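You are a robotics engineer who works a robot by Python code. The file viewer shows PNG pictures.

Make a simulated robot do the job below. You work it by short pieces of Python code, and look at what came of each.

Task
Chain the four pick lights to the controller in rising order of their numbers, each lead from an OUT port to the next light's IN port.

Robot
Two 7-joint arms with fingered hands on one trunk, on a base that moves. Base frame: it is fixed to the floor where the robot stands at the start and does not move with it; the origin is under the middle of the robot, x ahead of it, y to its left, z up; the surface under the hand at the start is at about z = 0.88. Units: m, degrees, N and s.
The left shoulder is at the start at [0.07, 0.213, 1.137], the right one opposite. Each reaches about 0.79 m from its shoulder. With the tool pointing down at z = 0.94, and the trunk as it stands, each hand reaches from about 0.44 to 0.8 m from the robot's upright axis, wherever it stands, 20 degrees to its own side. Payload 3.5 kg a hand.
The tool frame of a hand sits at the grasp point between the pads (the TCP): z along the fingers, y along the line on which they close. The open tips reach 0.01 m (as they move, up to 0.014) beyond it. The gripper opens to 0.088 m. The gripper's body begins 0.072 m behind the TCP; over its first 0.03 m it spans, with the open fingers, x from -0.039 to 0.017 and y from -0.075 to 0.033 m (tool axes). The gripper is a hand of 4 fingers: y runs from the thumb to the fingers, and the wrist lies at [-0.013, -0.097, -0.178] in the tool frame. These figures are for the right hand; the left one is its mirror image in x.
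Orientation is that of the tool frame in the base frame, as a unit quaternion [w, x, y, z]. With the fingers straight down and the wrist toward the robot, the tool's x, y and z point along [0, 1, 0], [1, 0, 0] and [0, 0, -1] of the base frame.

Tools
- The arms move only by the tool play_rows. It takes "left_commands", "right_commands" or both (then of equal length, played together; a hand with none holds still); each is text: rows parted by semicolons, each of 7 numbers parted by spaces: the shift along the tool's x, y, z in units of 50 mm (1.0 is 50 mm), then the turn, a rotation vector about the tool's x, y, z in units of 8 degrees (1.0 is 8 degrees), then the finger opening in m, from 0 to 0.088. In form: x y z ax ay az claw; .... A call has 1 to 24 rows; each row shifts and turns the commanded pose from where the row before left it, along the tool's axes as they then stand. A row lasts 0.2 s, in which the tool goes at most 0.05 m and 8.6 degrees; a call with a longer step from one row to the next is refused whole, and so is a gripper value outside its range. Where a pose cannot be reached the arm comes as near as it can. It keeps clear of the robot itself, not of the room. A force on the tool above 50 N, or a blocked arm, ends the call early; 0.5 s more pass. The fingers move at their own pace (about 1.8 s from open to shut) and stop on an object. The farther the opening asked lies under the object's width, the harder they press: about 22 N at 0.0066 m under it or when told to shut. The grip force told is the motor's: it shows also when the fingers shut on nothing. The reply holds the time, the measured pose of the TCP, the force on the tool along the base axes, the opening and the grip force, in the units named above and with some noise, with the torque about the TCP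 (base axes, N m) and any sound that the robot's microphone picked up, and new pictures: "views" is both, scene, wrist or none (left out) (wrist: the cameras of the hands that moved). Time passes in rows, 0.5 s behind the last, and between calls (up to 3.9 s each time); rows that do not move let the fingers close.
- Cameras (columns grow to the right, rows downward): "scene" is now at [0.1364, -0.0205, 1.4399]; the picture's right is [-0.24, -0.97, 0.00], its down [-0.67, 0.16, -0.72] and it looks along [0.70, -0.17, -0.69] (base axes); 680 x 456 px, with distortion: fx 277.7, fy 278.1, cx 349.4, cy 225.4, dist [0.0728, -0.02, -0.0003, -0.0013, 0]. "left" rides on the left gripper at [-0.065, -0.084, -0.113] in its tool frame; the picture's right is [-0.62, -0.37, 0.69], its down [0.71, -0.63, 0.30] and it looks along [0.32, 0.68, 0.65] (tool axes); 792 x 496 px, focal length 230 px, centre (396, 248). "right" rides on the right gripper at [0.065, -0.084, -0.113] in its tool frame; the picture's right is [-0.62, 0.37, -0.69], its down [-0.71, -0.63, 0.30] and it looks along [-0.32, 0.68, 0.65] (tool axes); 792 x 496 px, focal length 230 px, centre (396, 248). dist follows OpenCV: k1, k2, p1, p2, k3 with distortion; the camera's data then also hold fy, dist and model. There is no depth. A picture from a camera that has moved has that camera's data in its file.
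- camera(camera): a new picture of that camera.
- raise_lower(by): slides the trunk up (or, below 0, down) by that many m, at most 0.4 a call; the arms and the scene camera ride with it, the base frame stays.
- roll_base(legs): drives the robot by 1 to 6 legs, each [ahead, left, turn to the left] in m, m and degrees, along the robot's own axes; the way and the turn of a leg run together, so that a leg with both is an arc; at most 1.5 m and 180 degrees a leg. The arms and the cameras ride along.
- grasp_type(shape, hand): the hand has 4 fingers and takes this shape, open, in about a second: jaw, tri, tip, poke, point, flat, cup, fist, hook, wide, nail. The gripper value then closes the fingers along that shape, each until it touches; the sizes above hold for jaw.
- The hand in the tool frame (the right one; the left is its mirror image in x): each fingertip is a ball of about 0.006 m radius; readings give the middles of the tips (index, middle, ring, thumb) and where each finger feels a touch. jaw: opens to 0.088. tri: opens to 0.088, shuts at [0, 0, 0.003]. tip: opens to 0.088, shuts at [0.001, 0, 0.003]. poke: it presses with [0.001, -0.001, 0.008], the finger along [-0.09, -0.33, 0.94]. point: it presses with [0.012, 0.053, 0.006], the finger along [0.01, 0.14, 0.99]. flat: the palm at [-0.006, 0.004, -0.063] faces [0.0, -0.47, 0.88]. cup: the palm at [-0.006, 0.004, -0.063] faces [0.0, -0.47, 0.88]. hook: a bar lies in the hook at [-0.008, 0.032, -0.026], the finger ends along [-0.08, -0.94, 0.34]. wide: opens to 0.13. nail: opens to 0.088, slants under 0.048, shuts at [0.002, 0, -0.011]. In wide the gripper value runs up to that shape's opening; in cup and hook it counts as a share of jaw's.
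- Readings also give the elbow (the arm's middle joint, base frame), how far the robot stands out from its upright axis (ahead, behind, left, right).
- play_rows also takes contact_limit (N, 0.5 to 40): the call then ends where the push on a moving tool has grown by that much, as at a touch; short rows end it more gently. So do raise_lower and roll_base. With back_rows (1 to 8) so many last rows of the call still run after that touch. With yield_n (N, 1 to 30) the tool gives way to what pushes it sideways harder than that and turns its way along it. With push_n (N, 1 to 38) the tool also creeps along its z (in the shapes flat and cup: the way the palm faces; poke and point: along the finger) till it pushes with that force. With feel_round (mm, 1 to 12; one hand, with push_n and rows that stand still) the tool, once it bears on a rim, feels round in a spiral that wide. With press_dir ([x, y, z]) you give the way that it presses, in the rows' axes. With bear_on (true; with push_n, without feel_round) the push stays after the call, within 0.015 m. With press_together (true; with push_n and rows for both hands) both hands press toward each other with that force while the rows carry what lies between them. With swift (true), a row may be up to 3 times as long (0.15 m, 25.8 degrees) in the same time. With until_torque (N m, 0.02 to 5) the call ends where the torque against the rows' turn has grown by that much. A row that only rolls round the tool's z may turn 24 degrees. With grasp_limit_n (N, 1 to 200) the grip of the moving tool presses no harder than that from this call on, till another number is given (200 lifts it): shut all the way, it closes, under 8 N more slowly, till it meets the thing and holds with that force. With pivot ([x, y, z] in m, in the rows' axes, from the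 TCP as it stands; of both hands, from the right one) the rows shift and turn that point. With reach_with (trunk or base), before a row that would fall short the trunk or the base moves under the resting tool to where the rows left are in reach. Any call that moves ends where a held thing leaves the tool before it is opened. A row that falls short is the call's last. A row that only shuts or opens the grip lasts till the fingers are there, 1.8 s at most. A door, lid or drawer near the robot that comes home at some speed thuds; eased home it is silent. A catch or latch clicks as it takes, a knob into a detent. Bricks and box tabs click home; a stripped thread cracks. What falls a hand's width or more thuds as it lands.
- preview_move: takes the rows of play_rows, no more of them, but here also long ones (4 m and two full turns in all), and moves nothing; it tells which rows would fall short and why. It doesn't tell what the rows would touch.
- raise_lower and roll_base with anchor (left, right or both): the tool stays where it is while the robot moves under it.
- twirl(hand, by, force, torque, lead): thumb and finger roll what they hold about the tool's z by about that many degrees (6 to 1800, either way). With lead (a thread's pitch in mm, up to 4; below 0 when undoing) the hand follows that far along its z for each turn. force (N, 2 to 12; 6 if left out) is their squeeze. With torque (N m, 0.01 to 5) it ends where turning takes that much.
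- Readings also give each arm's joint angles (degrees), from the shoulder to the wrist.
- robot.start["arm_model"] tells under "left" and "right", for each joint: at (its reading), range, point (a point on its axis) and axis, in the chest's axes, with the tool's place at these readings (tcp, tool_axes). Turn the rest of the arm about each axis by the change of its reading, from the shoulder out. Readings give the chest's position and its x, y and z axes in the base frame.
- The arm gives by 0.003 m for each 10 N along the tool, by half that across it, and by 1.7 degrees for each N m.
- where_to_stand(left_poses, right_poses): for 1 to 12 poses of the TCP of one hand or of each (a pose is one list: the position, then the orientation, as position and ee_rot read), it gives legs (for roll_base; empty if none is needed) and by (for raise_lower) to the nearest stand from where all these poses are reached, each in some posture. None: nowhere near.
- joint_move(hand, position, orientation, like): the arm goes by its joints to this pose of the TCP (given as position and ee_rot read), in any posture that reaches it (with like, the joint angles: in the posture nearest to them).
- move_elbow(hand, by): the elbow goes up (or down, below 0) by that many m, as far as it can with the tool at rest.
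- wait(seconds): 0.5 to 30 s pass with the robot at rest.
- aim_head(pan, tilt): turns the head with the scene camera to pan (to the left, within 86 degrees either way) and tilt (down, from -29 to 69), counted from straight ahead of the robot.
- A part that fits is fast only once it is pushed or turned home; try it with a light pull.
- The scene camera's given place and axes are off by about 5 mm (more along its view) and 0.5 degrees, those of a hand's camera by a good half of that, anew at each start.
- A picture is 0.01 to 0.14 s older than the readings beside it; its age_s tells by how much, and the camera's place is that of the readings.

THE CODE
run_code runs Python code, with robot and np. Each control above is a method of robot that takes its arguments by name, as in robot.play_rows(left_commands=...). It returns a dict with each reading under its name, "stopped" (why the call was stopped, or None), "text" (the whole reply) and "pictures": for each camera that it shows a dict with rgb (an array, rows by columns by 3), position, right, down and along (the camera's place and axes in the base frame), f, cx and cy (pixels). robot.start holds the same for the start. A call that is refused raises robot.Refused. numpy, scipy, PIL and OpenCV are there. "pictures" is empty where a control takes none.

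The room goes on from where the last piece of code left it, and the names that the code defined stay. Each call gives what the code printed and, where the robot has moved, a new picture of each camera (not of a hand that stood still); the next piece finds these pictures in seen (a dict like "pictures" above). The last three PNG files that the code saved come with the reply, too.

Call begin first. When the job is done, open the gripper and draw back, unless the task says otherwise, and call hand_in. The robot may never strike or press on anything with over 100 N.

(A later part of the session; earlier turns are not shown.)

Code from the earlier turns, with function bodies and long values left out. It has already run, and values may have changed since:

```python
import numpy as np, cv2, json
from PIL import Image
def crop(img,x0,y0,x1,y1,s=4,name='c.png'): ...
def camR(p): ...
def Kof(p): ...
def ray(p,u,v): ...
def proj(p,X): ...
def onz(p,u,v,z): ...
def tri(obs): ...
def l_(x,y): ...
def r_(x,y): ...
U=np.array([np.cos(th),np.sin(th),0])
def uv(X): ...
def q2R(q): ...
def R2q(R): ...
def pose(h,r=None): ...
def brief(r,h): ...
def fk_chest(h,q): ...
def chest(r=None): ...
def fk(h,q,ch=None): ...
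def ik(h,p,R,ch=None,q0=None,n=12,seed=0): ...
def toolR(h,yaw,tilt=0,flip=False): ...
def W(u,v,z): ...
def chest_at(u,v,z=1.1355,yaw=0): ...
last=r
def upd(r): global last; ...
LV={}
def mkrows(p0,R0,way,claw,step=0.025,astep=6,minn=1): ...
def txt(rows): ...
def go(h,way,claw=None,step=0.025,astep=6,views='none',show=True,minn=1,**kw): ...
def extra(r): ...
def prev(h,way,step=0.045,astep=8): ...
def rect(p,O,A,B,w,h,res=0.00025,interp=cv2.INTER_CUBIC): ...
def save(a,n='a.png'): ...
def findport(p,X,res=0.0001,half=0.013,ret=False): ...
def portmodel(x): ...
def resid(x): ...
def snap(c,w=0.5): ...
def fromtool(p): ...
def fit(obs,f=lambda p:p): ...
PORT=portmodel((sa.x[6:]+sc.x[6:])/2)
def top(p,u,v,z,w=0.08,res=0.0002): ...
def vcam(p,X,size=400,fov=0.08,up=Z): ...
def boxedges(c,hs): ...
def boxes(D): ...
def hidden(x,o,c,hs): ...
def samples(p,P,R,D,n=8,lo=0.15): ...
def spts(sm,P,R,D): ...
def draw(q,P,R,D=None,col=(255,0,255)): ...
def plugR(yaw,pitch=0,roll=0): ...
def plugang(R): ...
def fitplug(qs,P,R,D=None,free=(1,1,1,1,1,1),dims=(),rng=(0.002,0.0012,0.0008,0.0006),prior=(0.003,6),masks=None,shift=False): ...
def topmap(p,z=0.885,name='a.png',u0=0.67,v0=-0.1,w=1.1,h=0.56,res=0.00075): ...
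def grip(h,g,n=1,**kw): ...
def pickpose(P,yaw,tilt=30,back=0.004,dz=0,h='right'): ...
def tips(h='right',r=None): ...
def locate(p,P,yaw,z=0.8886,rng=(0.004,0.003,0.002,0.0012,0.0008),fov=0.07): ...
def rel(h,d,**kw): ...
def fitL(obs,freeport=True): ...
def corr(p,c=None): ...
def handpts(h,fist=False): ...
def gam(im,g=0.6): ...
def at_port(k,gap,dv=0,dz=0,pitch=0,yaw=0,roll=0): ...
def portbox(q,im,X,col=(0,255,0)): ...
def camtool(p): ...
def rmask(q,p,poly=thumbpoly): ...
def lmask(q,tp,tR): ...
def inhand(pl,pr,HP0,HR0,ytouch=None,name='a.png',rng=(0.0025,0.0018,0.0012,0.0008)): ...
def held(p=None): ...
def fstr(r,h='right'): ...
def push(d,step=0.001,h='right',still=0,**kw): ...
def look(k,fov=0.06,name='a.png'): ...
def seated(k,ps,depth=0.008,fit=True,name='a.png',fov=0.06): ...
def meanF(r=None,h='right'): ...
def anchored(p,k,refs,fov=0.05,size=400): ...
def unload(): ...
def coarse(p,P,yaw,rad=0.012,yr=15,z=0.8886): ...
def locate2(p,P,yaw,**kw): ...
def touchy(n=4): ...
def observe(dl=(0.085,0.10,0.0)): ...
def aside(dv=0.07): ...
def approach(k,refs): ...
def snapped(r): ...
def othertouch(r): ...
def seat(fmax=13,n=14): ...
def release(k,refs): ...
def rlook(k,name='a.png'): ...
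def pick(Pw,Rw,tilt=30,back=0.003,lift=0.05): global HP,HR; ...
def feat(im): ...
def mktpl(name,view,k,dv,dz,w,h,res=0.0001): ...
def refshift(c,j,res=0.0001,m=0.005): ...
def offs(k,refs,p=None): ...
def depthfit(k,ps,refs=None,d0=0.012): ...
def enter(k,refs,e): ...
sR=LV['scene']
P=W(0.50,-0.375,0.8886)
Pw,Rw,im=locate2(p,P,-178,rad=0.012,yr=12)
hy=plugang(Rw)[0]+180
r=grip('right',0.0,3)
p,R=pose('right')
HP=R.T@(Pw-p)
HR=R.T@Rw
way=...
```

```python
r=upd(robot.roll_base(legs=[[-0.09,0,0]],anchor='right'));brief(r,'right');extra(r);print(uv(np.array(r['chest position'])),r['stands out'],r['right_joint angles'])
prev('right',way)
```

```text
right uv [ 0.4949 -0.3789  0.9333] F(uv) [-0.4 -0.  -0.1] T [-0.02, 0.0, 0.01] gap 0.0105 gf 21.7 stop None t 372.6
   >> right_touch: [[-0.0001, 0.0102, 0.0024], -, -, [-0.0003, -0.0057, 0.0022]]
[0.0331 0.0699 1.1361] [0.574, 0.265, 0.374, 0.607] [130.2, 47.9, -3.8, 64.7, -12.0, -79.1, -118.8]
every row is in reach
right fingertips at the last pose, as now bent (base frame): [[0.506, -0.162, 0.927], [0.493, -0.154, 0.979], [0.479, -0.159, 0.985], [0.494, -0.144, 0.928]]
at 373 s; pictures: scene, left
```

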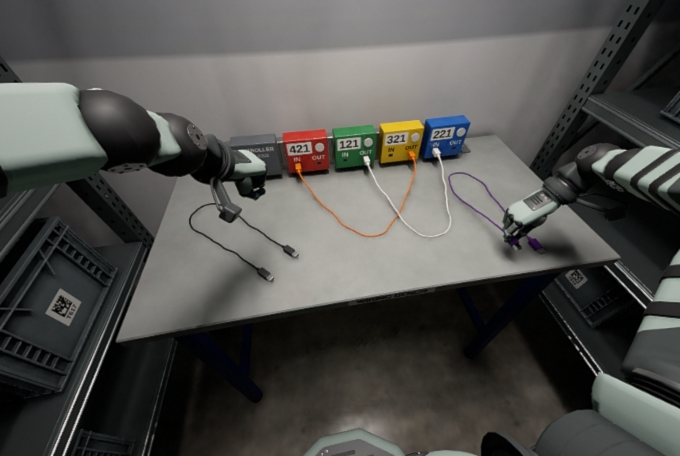

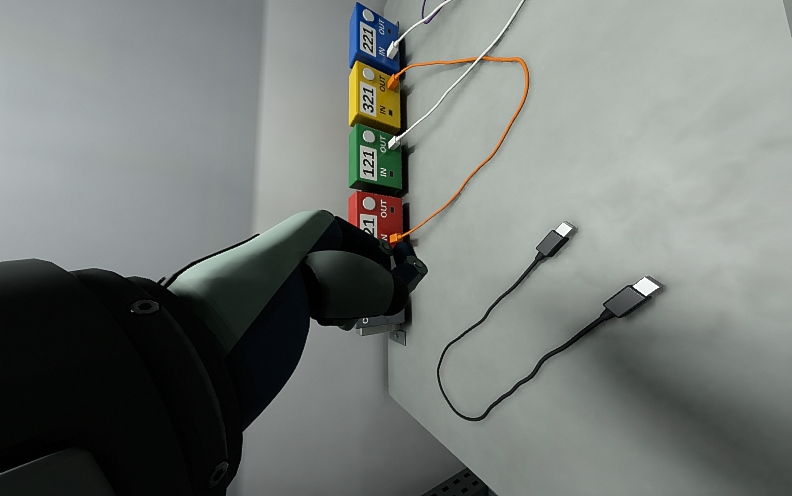

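```python
go('right',way[:2],step=0.012,astep=4)
go('right',way[2],step=0.012,astep=4)
topmap(snap('scene'),name='b.png')
```

```text
right uv [ 0.491  -0.2598  0.9749] F(uv) [-0.   0.3 -0.5] T [0.0, -0.02, 0.0] gap 0.0105 gf 21.5 stop None t 380.2
   err mm [ 1.0212  0.2039 -0.1   ] deg [ 0.31 -0.18 -0.06] q [167.0, 38.3, -6.5, 126.3, 17.8, 4.3, -33.3]
   >> right_touch: [[0.0007, 0.0099, 0.0023], -, -, [0.0003, -0.0061, 0.0023]]
   >> right joints allow a turn about the tool's z of: [220.0, -210.0]
right uv [ 0.4975 -0.1699  0.9639] F(uv) [ 0.3 -0.4 -0.7] T [0.0, 0.02, 0.0] gap 0.0106 gf 21.7 stop None t 382.4
   err mm [-2.4818  0.0656 -1.1   ] deg [-0.15  0.05  0.23] q [152.6, 10.1, 16.4, 129.2, 37.2, 7.0, 29.3]
   >> right_touch: [[0.0006, 0.0083, 0.0025], -, -, [-0.0002, -0.0062, 0.0017]]
   >> right joints allow a turn about the tool's z of: [170.0, -240.0]
at 383 s; pictures: scene, right, b.png
```

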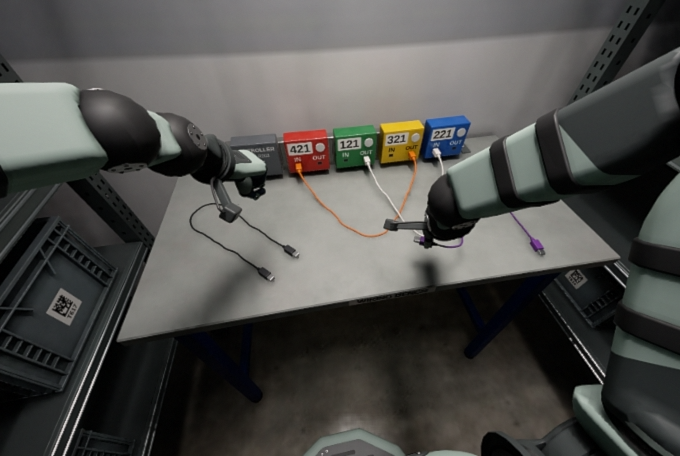

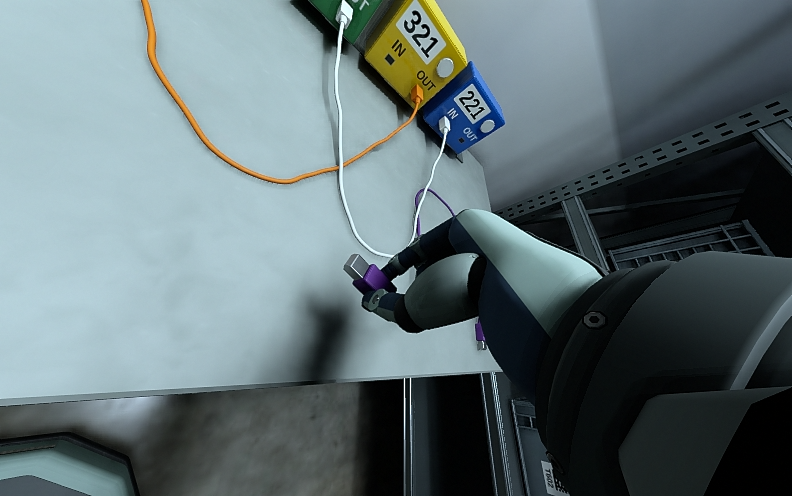

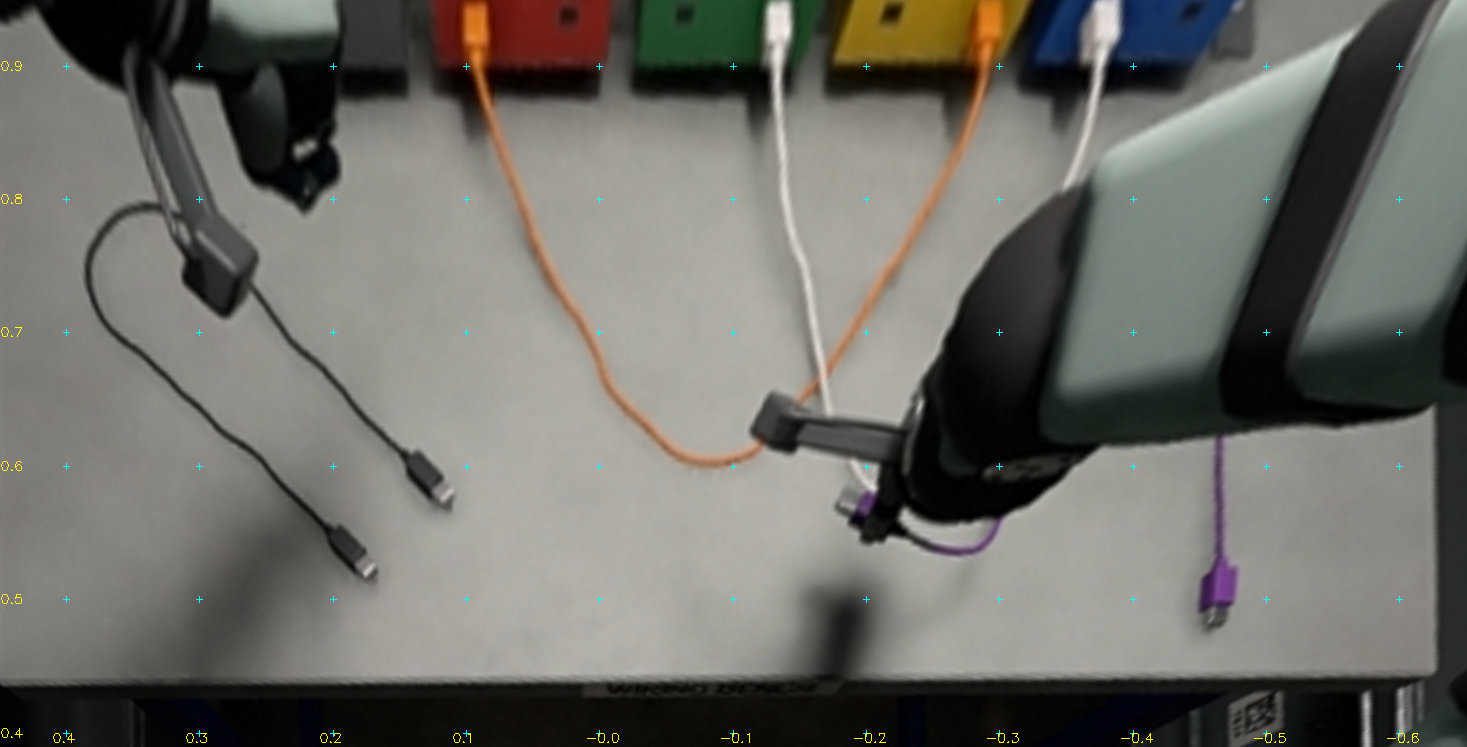

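```python
way=[(W(0.505,-0.10,0.94),toolR('right',-138,0)),(W(0.53,-0.06,0.91),toolR('right',-152,0))]
rr=prev('right',way)
if 'every row' in rr['text']:
    go('right',way,step=0.012,astep=4)
    r=push((0,0,-0.024),step=0.002,contact_limit=2)
    P,R=held();print(uv(P),plugang(R))
    r=grip('right',0.034,2);push((0,0,0.04),step=0.01)
    p=snap('right');Pw,Rw,im=locate2(p,P,plugang(R)[0],rad=0.01,yr=15);save(gam(im))
```

```text
every row is in reach
right fingertips at the last pose, as now bent (base frame): [[0.524, -0.136, 0.907], [0.512, -0.126, 0.959], [0.498, -0.129, 0.966], [0.515, -0.116, 0.908]]
right uv [ 0.5306 -0.06    0.9081] F(uv) [ 0.5 -0.6  0.9] T [-0.03, 0.0, 0.01] gap 0.0104 gf 22.2 stop None t 386.4
   err mm [ 0.5654  0.0125 -1.9   ] deg [0.  0.  0.2] q [132.3, -14.2, 29.8, 101.4, 54.7, -20.3, 67.4]
   >> right_touch: [[-0.0002, 0.0087, 0.0027], -, -, [0.0, -0.0066, 0.0029]]
   >> right joints allow a turn about the tool's z of: [40.0, -290.0]
moved [  0.8  -0.4 -15.2] nose [ 0.5539 -0.0477  0.8885] F [ 0.6  0.2 -0.4] T [-0.03, 0.02, 0.0] gap 0.0113 stopped in row 11 (right hand): the force on the tool change
   >> right_touch: [[0.0006, 0.0083, 0.0026], -, -, [0.0013, -0.0076, 0.0019]]
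[ 0.5313 -0.0598  0.8886] [28.1691 -0.1145 -0.0033]
moved [ 0.1 -0.3 39.4] nose [ 0.5539 -0.0481  0.9276] F [-0.2 -0.1 -0.2] T [-0.04, -0.01, 0.03] gap 0.0353 
plug [ 0.5239 -0.054   0.8886] [45.0643 -0.      0.    ]
at 393 s; pictures: scene, right, a.png
```

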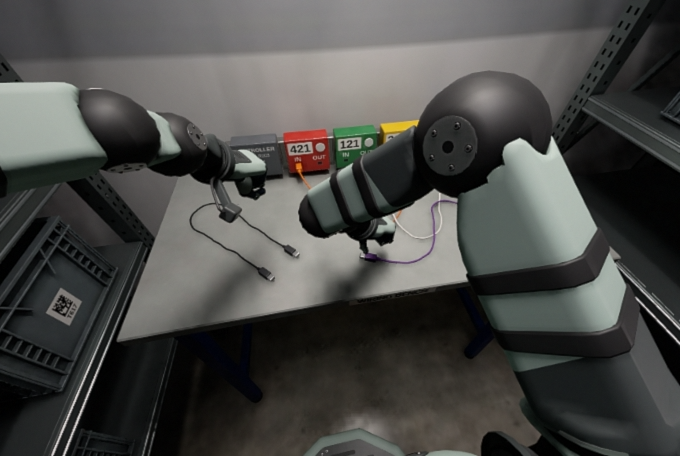

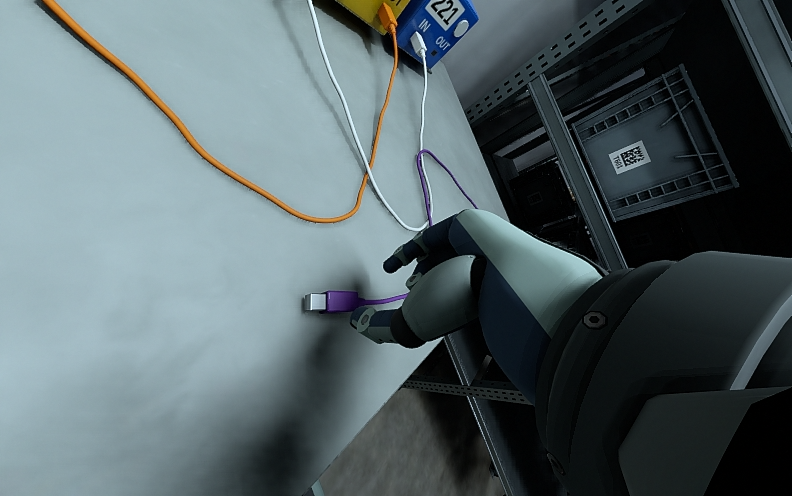

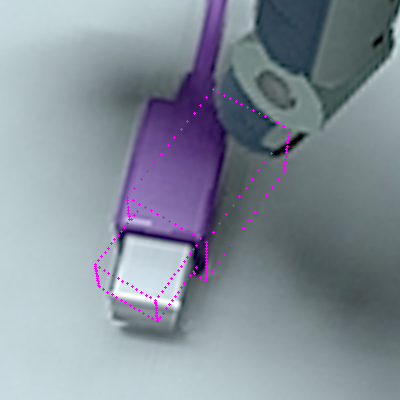

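```python
Pw,Rw,im=locate2(LV['right'],Pw,65,rad=0.01,yr=18);save(gam(im))
yw=plugang(Rw)[0]
for (bu,bv,bz) in [(0.033,0.07,1.135),(0.10,0.07,1.135),(0.10,0.13,1.135),(0.15,0.07,1.135)]:
    s_=ik('right',*pickpose(Pw,yw,32),chest_at(bu,bv,bz),q0=[100,25,10,60,-40,-70,-130],n=2);print(bu,bv,bz,s_[:1])
```

```text
plug [ 0.5302 -0.055   0.8886] [69.1532 -0.      0.    ]
0.033 0.07 1.135 [(26.894025518429487, array([ 110.,   17.,    8.,   68.,  -57.,  -66., -131.]))]
0.1 0.07 1.135 [(25.52233030445177, array([ 121.,   10.,   -8.,   92.,  -58.,  -52., -142.]))]
0.1 0.13 1.135 [(23.00214637363146, array([ 121.,   16.,  -12.,   89.,  -61.,  -58., -145.]))]
0.15 0.07 1.135 [(21.140456637971596, array([ 127.,    4.,  -14.,  107.,  -59.,  -45., -151.]))]
at 393 s; pictures: a.png
```

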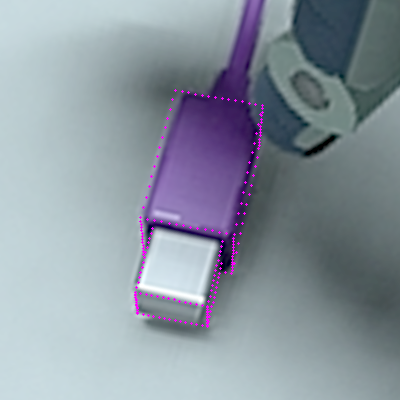

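```python
way=[(W(0.55,-0.10,0.99),toolR('right',-120,0)),(W(0.58,-0.12,0.99),toolR('right',-60,5)),(W(0.57,-0.10,0.98),toolR('right',0,20)),(W(0.54,-0.07,0.96),toolR('right',45,30)),pickpose(Pw,yw,32,dz=0.035)]
rr=prev('right',way)
if 'every row' in rr['text']:
    go('right',way,step=0.02,astep=6);p=snap('right')
    Pw,Rw,im=locate2(p,Pw,yw,rad=0.008,yr=9);save(gam(im))
```

```text
every row is in reach
right fingertips at the last pose, as now bent (base frame): [[0.496, -0.111, 0.924], [0.511, -0.138, 0.965], [0.517, -0.133, 0.978], [0.537, -0.135, 0.924]]
right uv [ 0.5275 -0.0587  0.9262] F(uv) [-0.1  1.   0. ] T [0.0, -0.01, 0.01] gap 0.035 gf 0.2 stop None t 402.2
   err mm [-0.2129  0.9165 -0.2091] deg [-0.06  0.26 -0.  ] q [118.5, 20.8, 13.0, 77.2, -41.2, -69.5, -140.2]
   >> right joints allow a turn about the tool's z of: [360.0, -50.0]
plug [ 0.5307 -0.0556  0.8886] [67.889 -0.     0.   ]
at 403 s; pictures: scene, right, a.png
```

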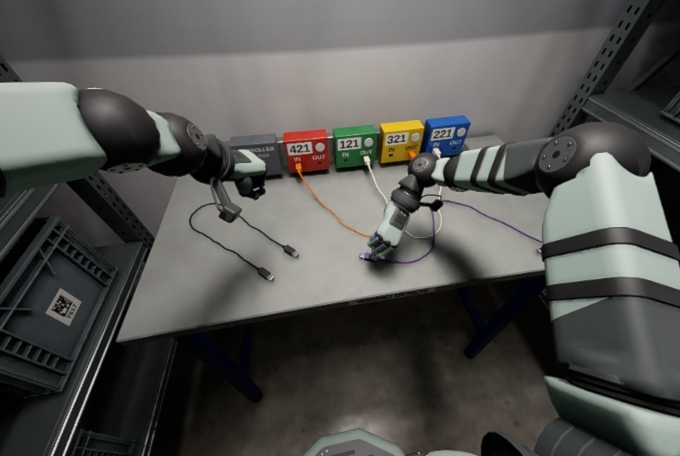

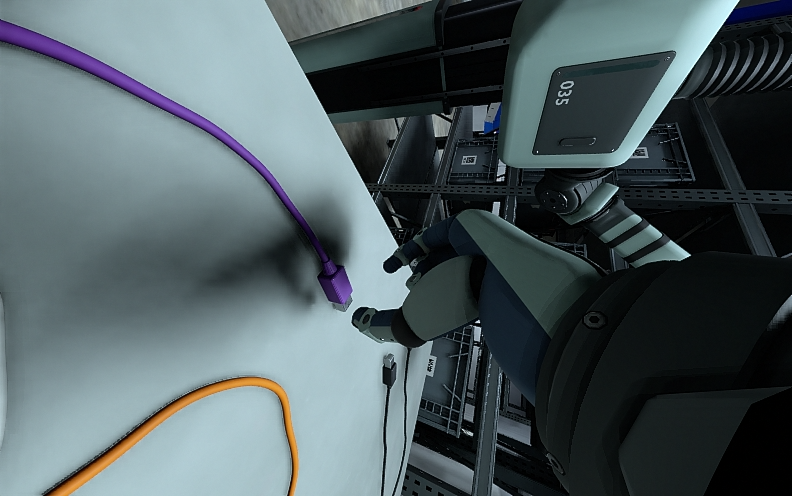

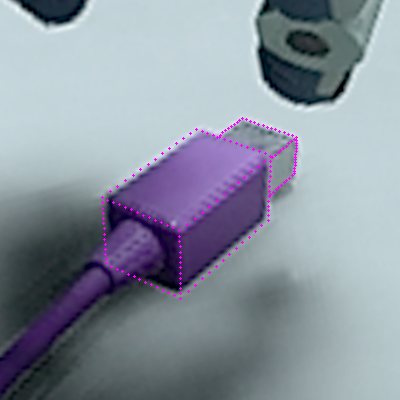

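```python
pick(Pw,Rw,tilt=32,back=0.004,lift=0.06)
go('right',[(W(0.56,-0.05,0.97),toolR('right',30,32)),(W(0.585,-0.06,0.975),toolR('right',0,32))],step=0.012,astep=4)
go('left',(W(0.56,0.20,1.10),toolR('left',45,20)),show=False)
r=upd(robot.roll_base(legs=[[0.15,-0.09,0]]));brief(r,'right');extra(r);print(uv(np.array(r['chest position'])),r['stands out'])
topmap(LV['scene'],name='b.png')
```

```text
right uv [ 0.5288 -0.0617  0.8911] F(uv) [-0.2  0.1 -0.2] T [0.01, 0.0, -0.01] gap 0.035 gf 0.1 stop None t 404.6
   err mm [ 0.6905 -1.5972 -0.6091] deg [-0.06 -0.11  0.1 ] q [114.3, 19.7, 11.2, 75.8, -41.6, -65.8, -142.5]
   >> right joints allow a turn about the tool's z of: [360.0, -50.0]
right uv [ 0.5286 -0.0617  0.891 ] F(uv) [ 0.2 -0.2  0. ] T [-0.01, 0.0, 0.05] gap 0.008 gf 22.0 stop None t 407.5
   >> left_mean force: [0.0, -0.06, 0.01]
   >> right_mean force: [-0.23, 0.06, -0.03]
   >> right_touch: [[0.0008, 0.007, 0.0026], -, -, [0.0005, -0.0088, 0.0028]]
   >> right joints allow a turn about the tool's z of: [360.0, -50.0]
HP [-4.2267  0.3594  5.4706]
moved [-1.8  1.2 62.9] nose [ 0.5385 -0.0307  0.9515] F [-0.1 -0.3 -0.8] T [-0.06, -0.03, -0.01] gap 0.008 
   >> right_touch: [[0.0005, 0.0068, 0.0027], -, -, [0.001, -0.0091, 0.002]]
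right uv [ 0.5854 -0.0595  0.9732] F(uv) [ 0.   0.  -0.5] T [0.01, -0.02, 0.0] gap 0.008 gf 21.9 stop None t 413.5
   err mm [ 0.4147  0.5006 -1.8   ] deg [ 0.24 -0.13 -0.09] q [139.4, 25.0, 13.2, 107.0, -15.5, -11.4, -106.3]
   >> right_touch: [[0.0008, 0.0069, 0.0029], -, -, [0.0015, -0.0086, 0.002]]
   >> right joints allow a turn about the tool's z of: [70.0, -100.0]
right uv [ 0.7345 -0.1488  0.9732] F(uv) [-0.5 -0.2 -0.8] T [0.02, 0.0, 0.0] gap 0.008 gf 21.6 stop None t 417.2
   >> right_touch: [[0.0004, 0.0071, 0.0027], -, -, [0.0006, -0.009, 0.0014]]
[ 0.1849 -0.0178  1.1355] [0.569, 0.265, 0.397, 0.401]
at 417 s; pictures: scene, right, left, b.png
```

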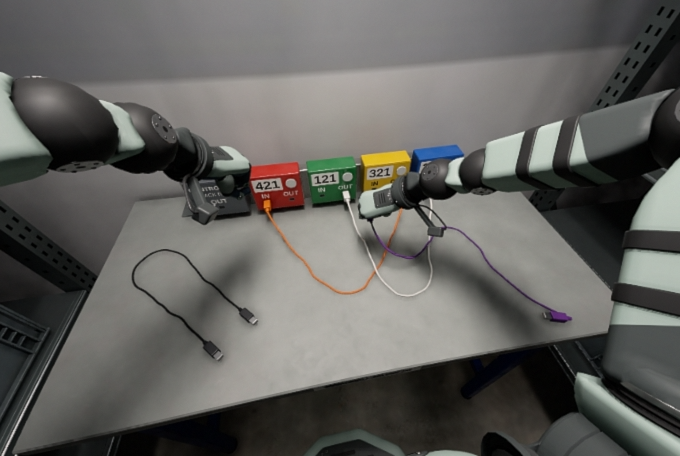

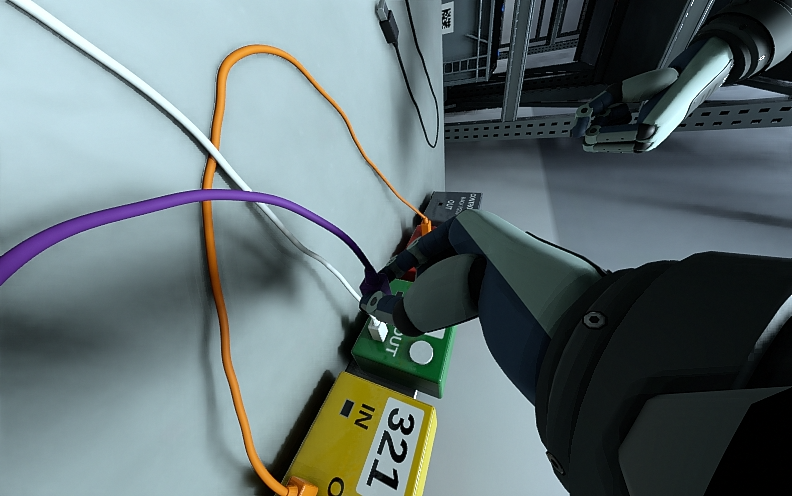

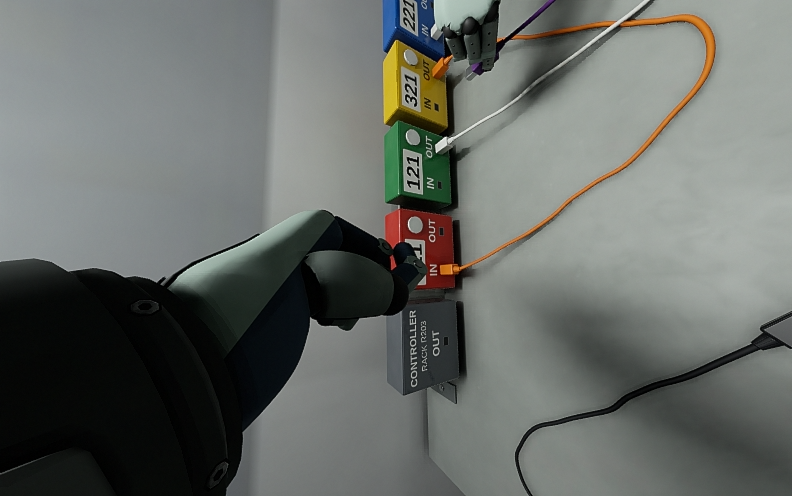

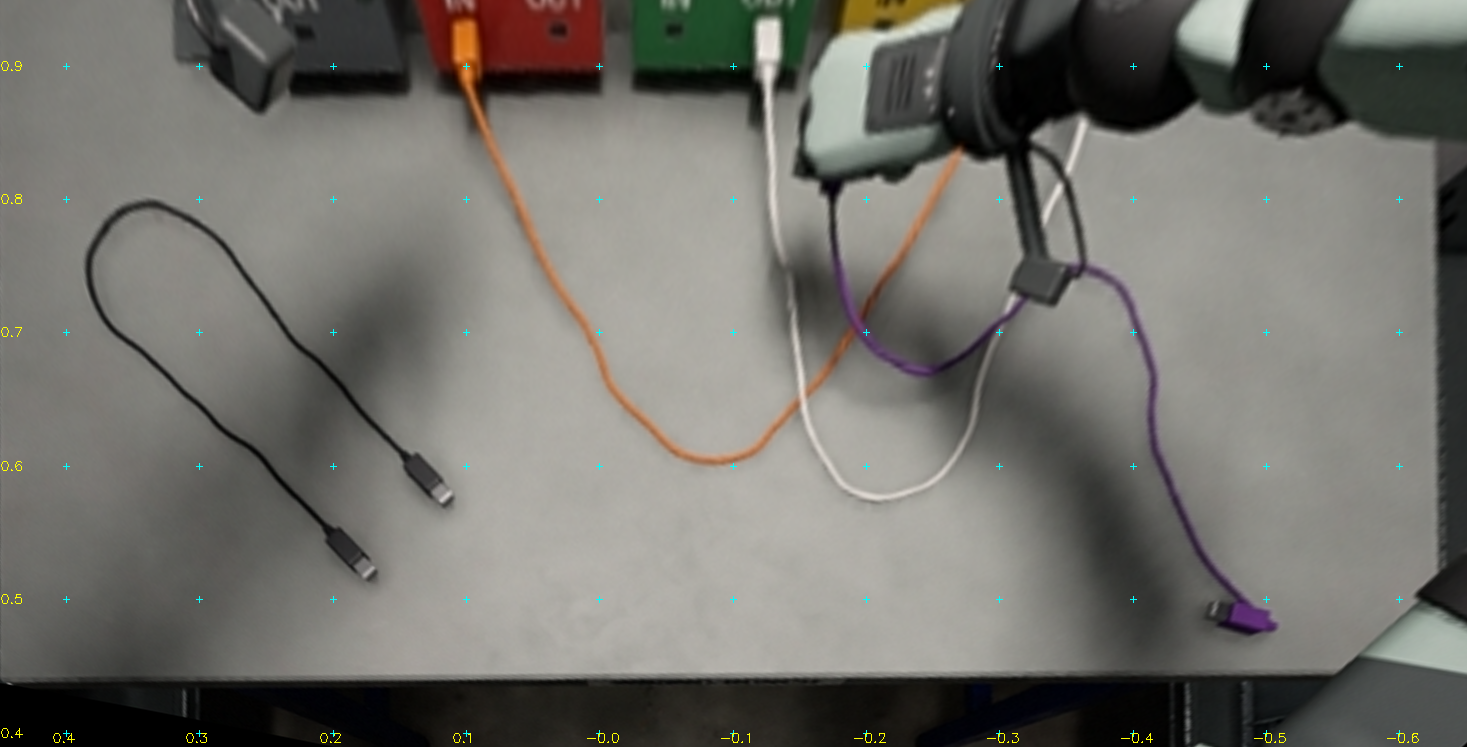

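```python
go('left',[(W(0.77,0.04,1.04),toolR('left',20,25))],show=False)
observe()
pl=snap('left');pr=snap('right',0);a=touchy()
HPc,HRc,HPl=inhand(pl,pr,HP,HR,ytouch=a[:,1].mean())
```

```text
left uv [ 0.826  -0.047   0.9696] F(uv) [-0.1 -0.4  0.2] T [0.02, -0.02, -0.01] gap 0.0 gf 0.1 stop None t 421.6
   err mm [ 0.9832  1.5771 -1.0254] deg [0.24 0.11 0.12] q [116.0, 3.7, 39.5, 64.9, 3.2, -28.2, -93.8]
   >> right_touch: [[0.0011, 0.0071, 0.0029], -, -, [0.0014, -0.0088, 0.0022]]
   >> left joints allow a turn about the tool's z of: [40.0, -130.0]
touch [[0.9, 7.1, 3.2], [1.2, -8.7, 1.7]]
before [-4.2267  0.3594  5.4706] [-0.0244  0.1387  0.309 ] 
left fit [-6.6979 -0.1031  5.3649] [-0.8146 -0.3576  0.5321] 
right fit [-3.8197 -0.825   5.1751]
at 424 s; pictures: scene, left, a.png
```

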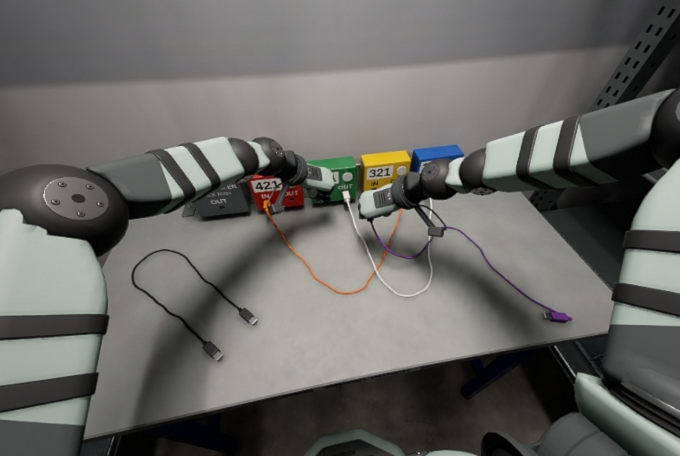

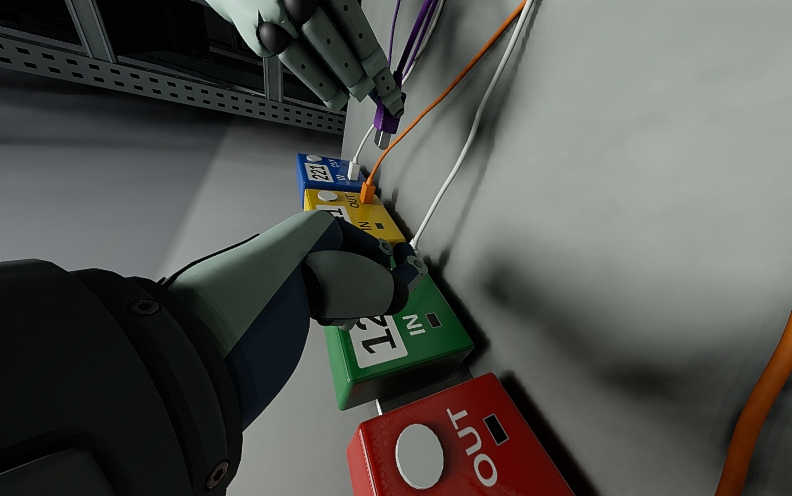

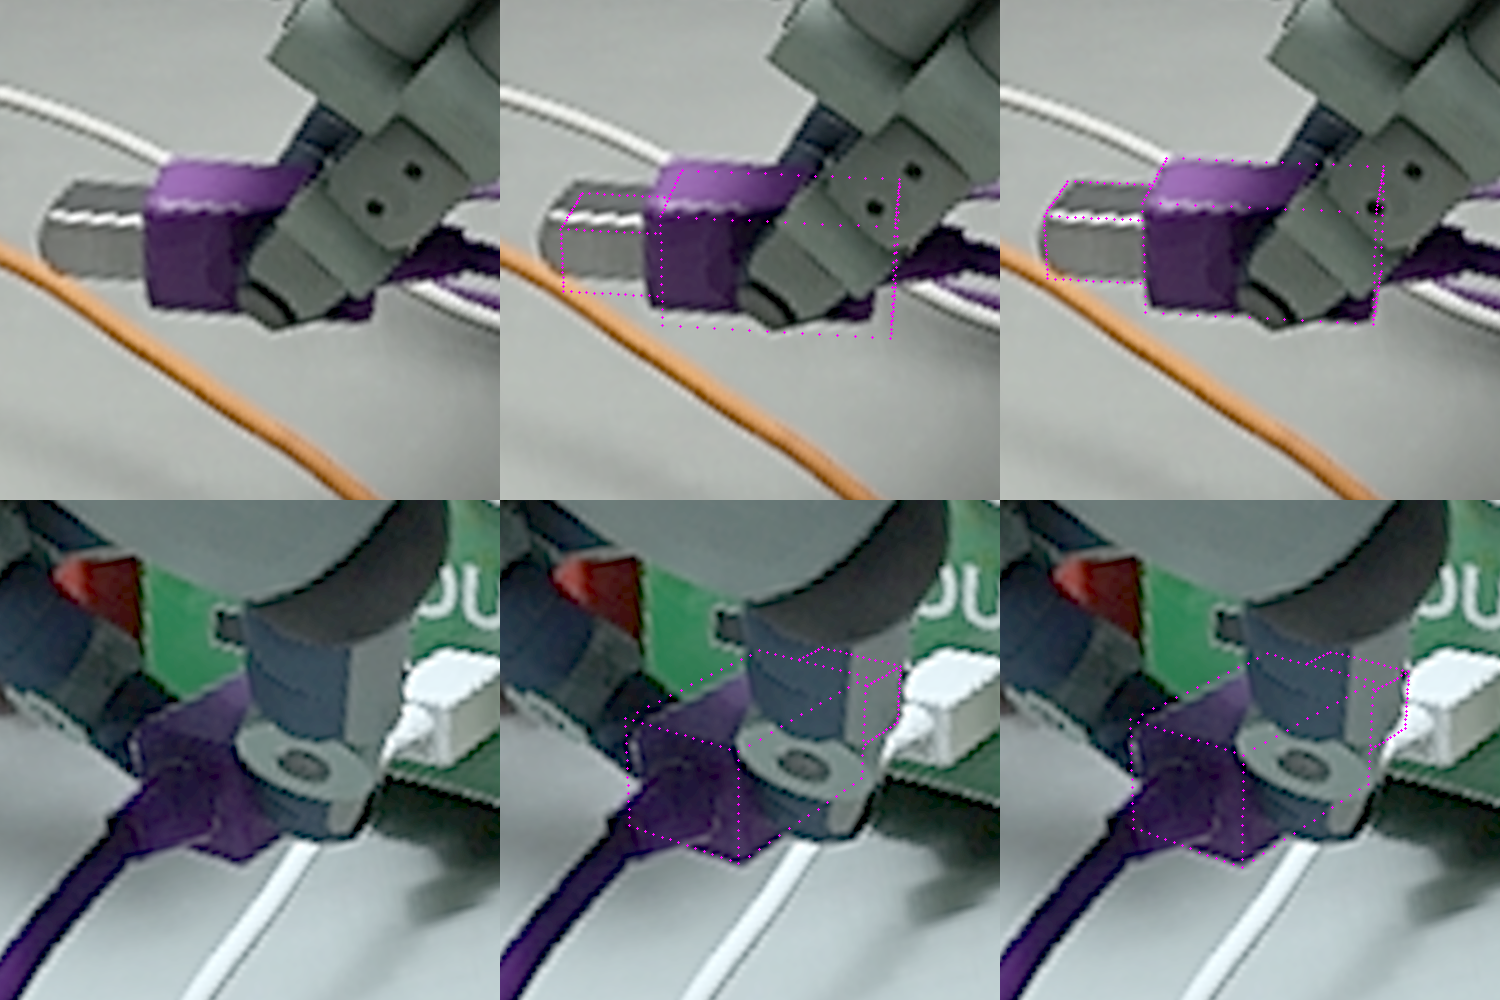

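```python
HP,HR=HPc,HRc
aside(0.08)
go('right',at_port('321in',0.05,dv=0.015,dz=0.025),step=0.01,show=False)
e=approach('321in',['t321out'])
topmap(snap('scene',0),name='b.png')
```

```text
right uv [ 0.838  -0.1953  0.9303] F(uv) [-0.2 -0.  -0.7] T [0.01, 0.01, -0.02] gap 0.0079 gf 22.0 stop None t 429.6
   err mm [ 1.4021  1.3811 -0.857 ] deg [-0.07  0.04  0.27] q [118.6, 23.7, 16.1, 73.4, -21.7, -27.0, -106.0]
   >> right_touch: [[0.0013, 0.0067, 0.0027], -, -, [0.0011, -0.0097, 0.002]]
   >> right joints allow a turn about the tool's z of: [200.0, -130.0]
   match t321out 0.94
nose-port mm: picture [-6.97  0.17 -0.61] reading [-5.27  1.36 -0.77] port shift [ 0.   1.7 -1. ] ang [ 0.26  0.05 -0.07]
at 430 s; pictures: scene, right, left, b.png
```

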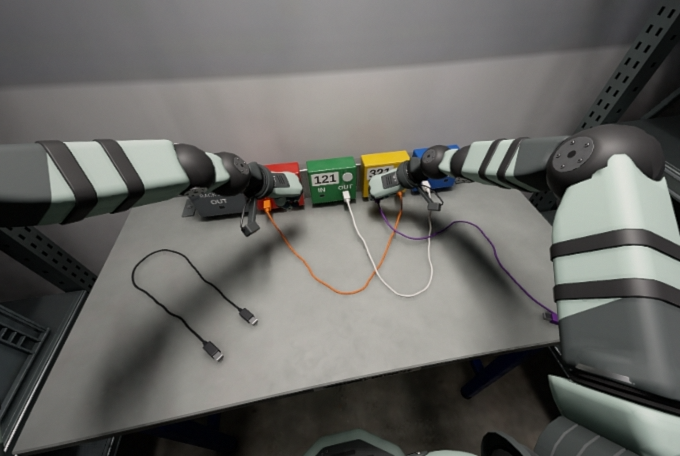

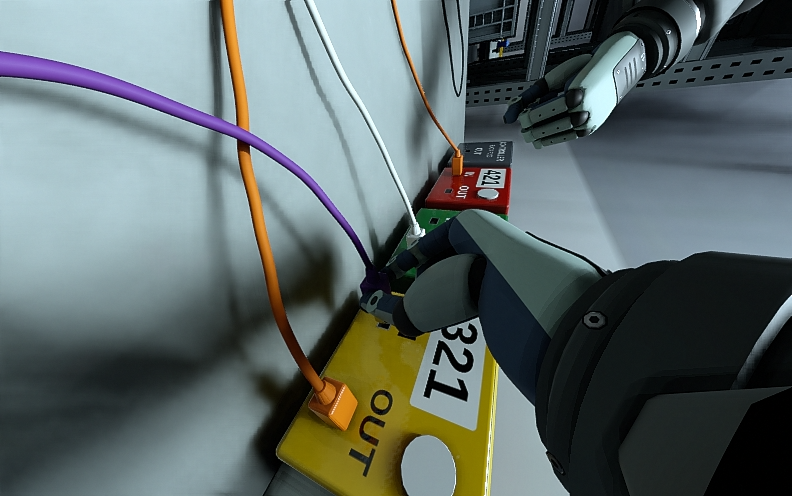

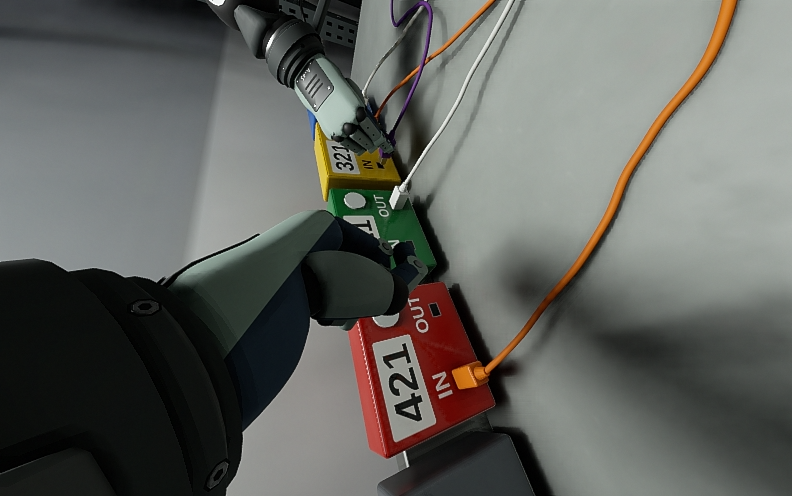

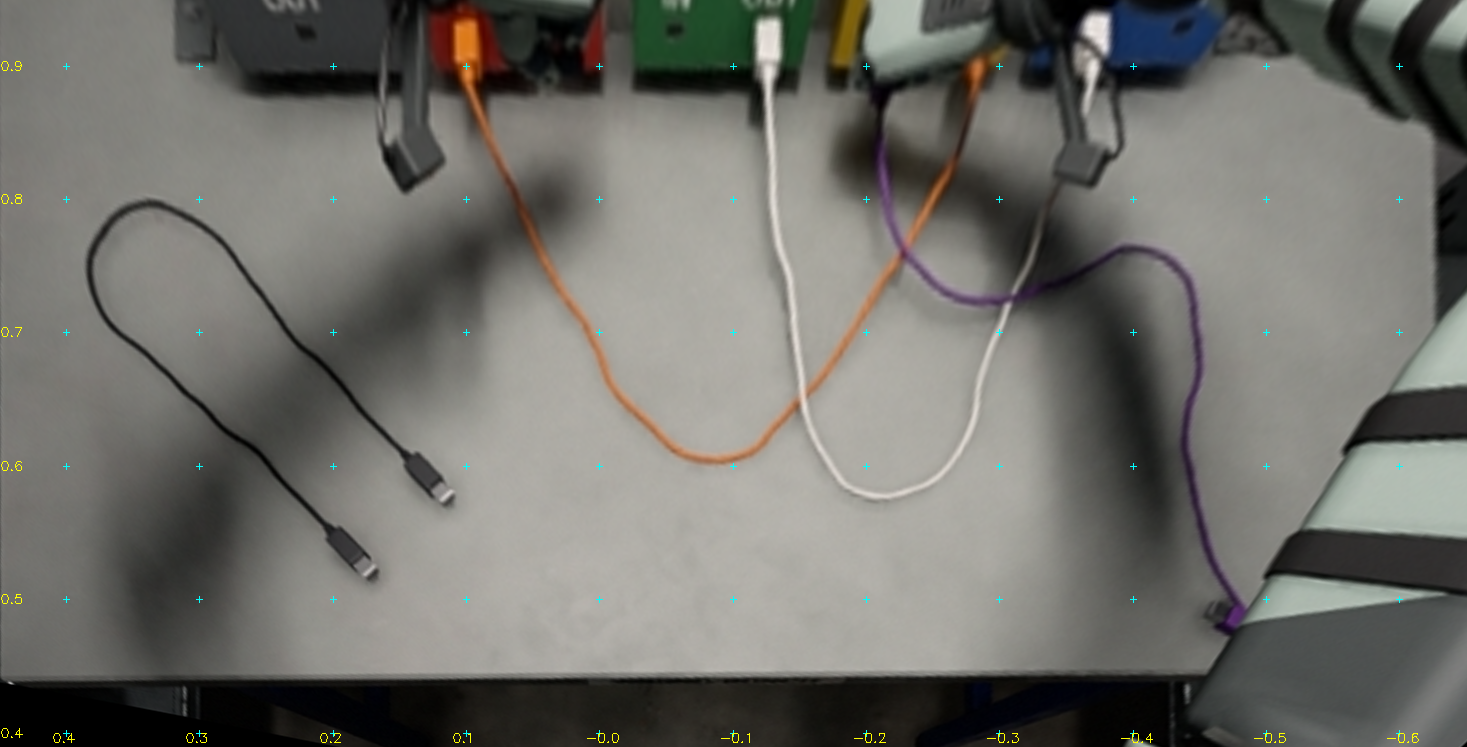

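```python
e=enter('321in',['t321out'],e)
if e[0]>0.004:
    ok=seat();print(ok);e=offs('321in',['t321out'])
    if ok: release('321in',['t321out'])
```

```text
moved [ 3.  -1.1  1.2] nose [ 0.8729 -0.1973  0.9293] F [-2.2 -0.8  0.1] T [0.01, -0.01, 0.03] gap 0.0071 stopped in row 9 (right hand): the force on the tool changed
   >> right_touch: [[0.0014, 0.0076, 0.0041], -, -, [-0.0022, -0.0084, 0.0022]]
moved [1.2 2.6 0.4] nose [ 0.874  -0.1947  0.9297] F [-3.8  0.3  0.7] T [0.0, -0.01, 0.06] gap 0.0074 
   >> right_mean force: [-3.16, 0.7, -0.22]
   >> right_touch: [[0.001, 0.0077, 0.0036], -, -, [0.0001, -0.0088, 0.0024]]
moved [ 1.8  0.3 -0.3] nose [ 0.8758 -0.1944  0.9294] F [-2.4  2.2  0.1] T [0.0, 0.02, 0.01] gap 0.0074 
   >> right_mean force: [-2.11, 2.35, 0.29]
   >> right_touch: [[0.001, 0.008, 0.004], -, -, [0.0032, -0.0074, 0.0022]]
moved [ 2.7 -1.9  0.8] nose [ 0.8786 -0.1962  0.9302] F [-2.5  0.4  0.1] T [-0.02, 0.0, 0.01] gap 0.0074 
   >> right_mean force: [-2.78, 1.73, -0.11]
   >> right_touch: [[0.0012, 0.0081, 0.0036], -, -, [0.0018, -0.0081, 0.0024]]
   match t321out 0.94
nose-port mm: picture [1.89 1.59 0.16] reading [3.41 1.22 1.33] port shift [0.  0.7 0.4] ang [ 0.35  0.01 -0.09]
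at 436 s; pictures: scene, right, a.png
```

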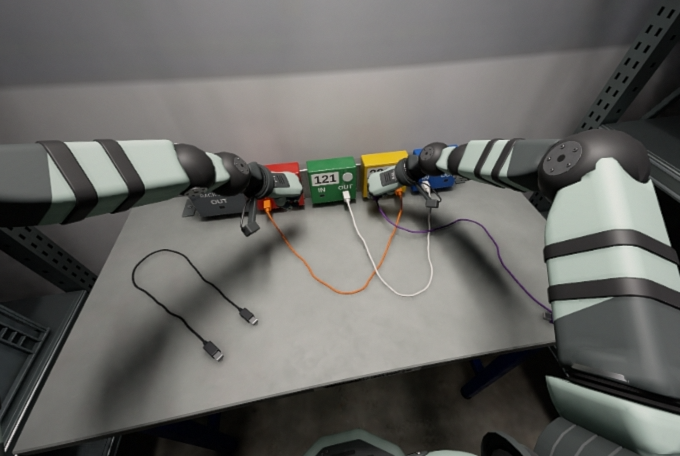

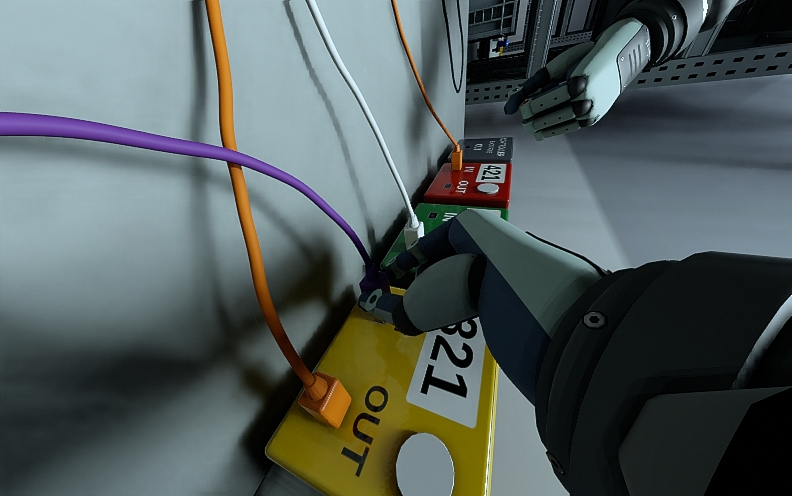

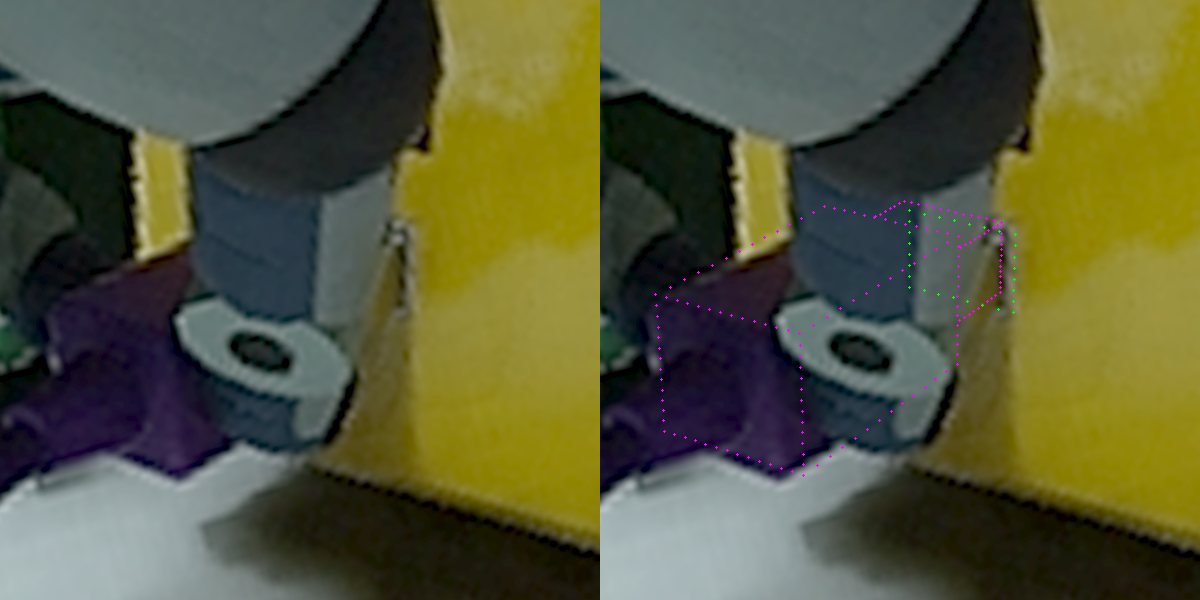

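```python
pl0=snap('left',0)
q=vcam(corr(pl0),PORT['321in']-0.012*U,600,0.06);save(gam(q['rgb']),'b.png')
push((-0.012,0,0),step=0.002,still=3)
e=offs('321in',['t321out'])
pl,pr=look('321in')
```

```text
moved [-11.8  -0.   -1.2] nose [ 0.8668 -0.1964  0.929 ] F [ 0.1  0.4 -0.2] T [0.0, 0.03, -0.02] gap 0.0075 
   >> right_mean force: [-0.25, 0.08, -0.05]
   >> right_touch: [[0.0005, 0.007, 0.0034], -, -, [-0.0024, -0.0087, 0.0021]]
   match t321out 0.94
nose-port mm: picture [-7.93  0.84 -0.23] reading [-8.48  1.19  0.09] port shift [ 0.  -0.4  0.6] ang [ 0.24  0.11 -0.11]
at 439 s; pictures: scene, right, b.png, a.png
```

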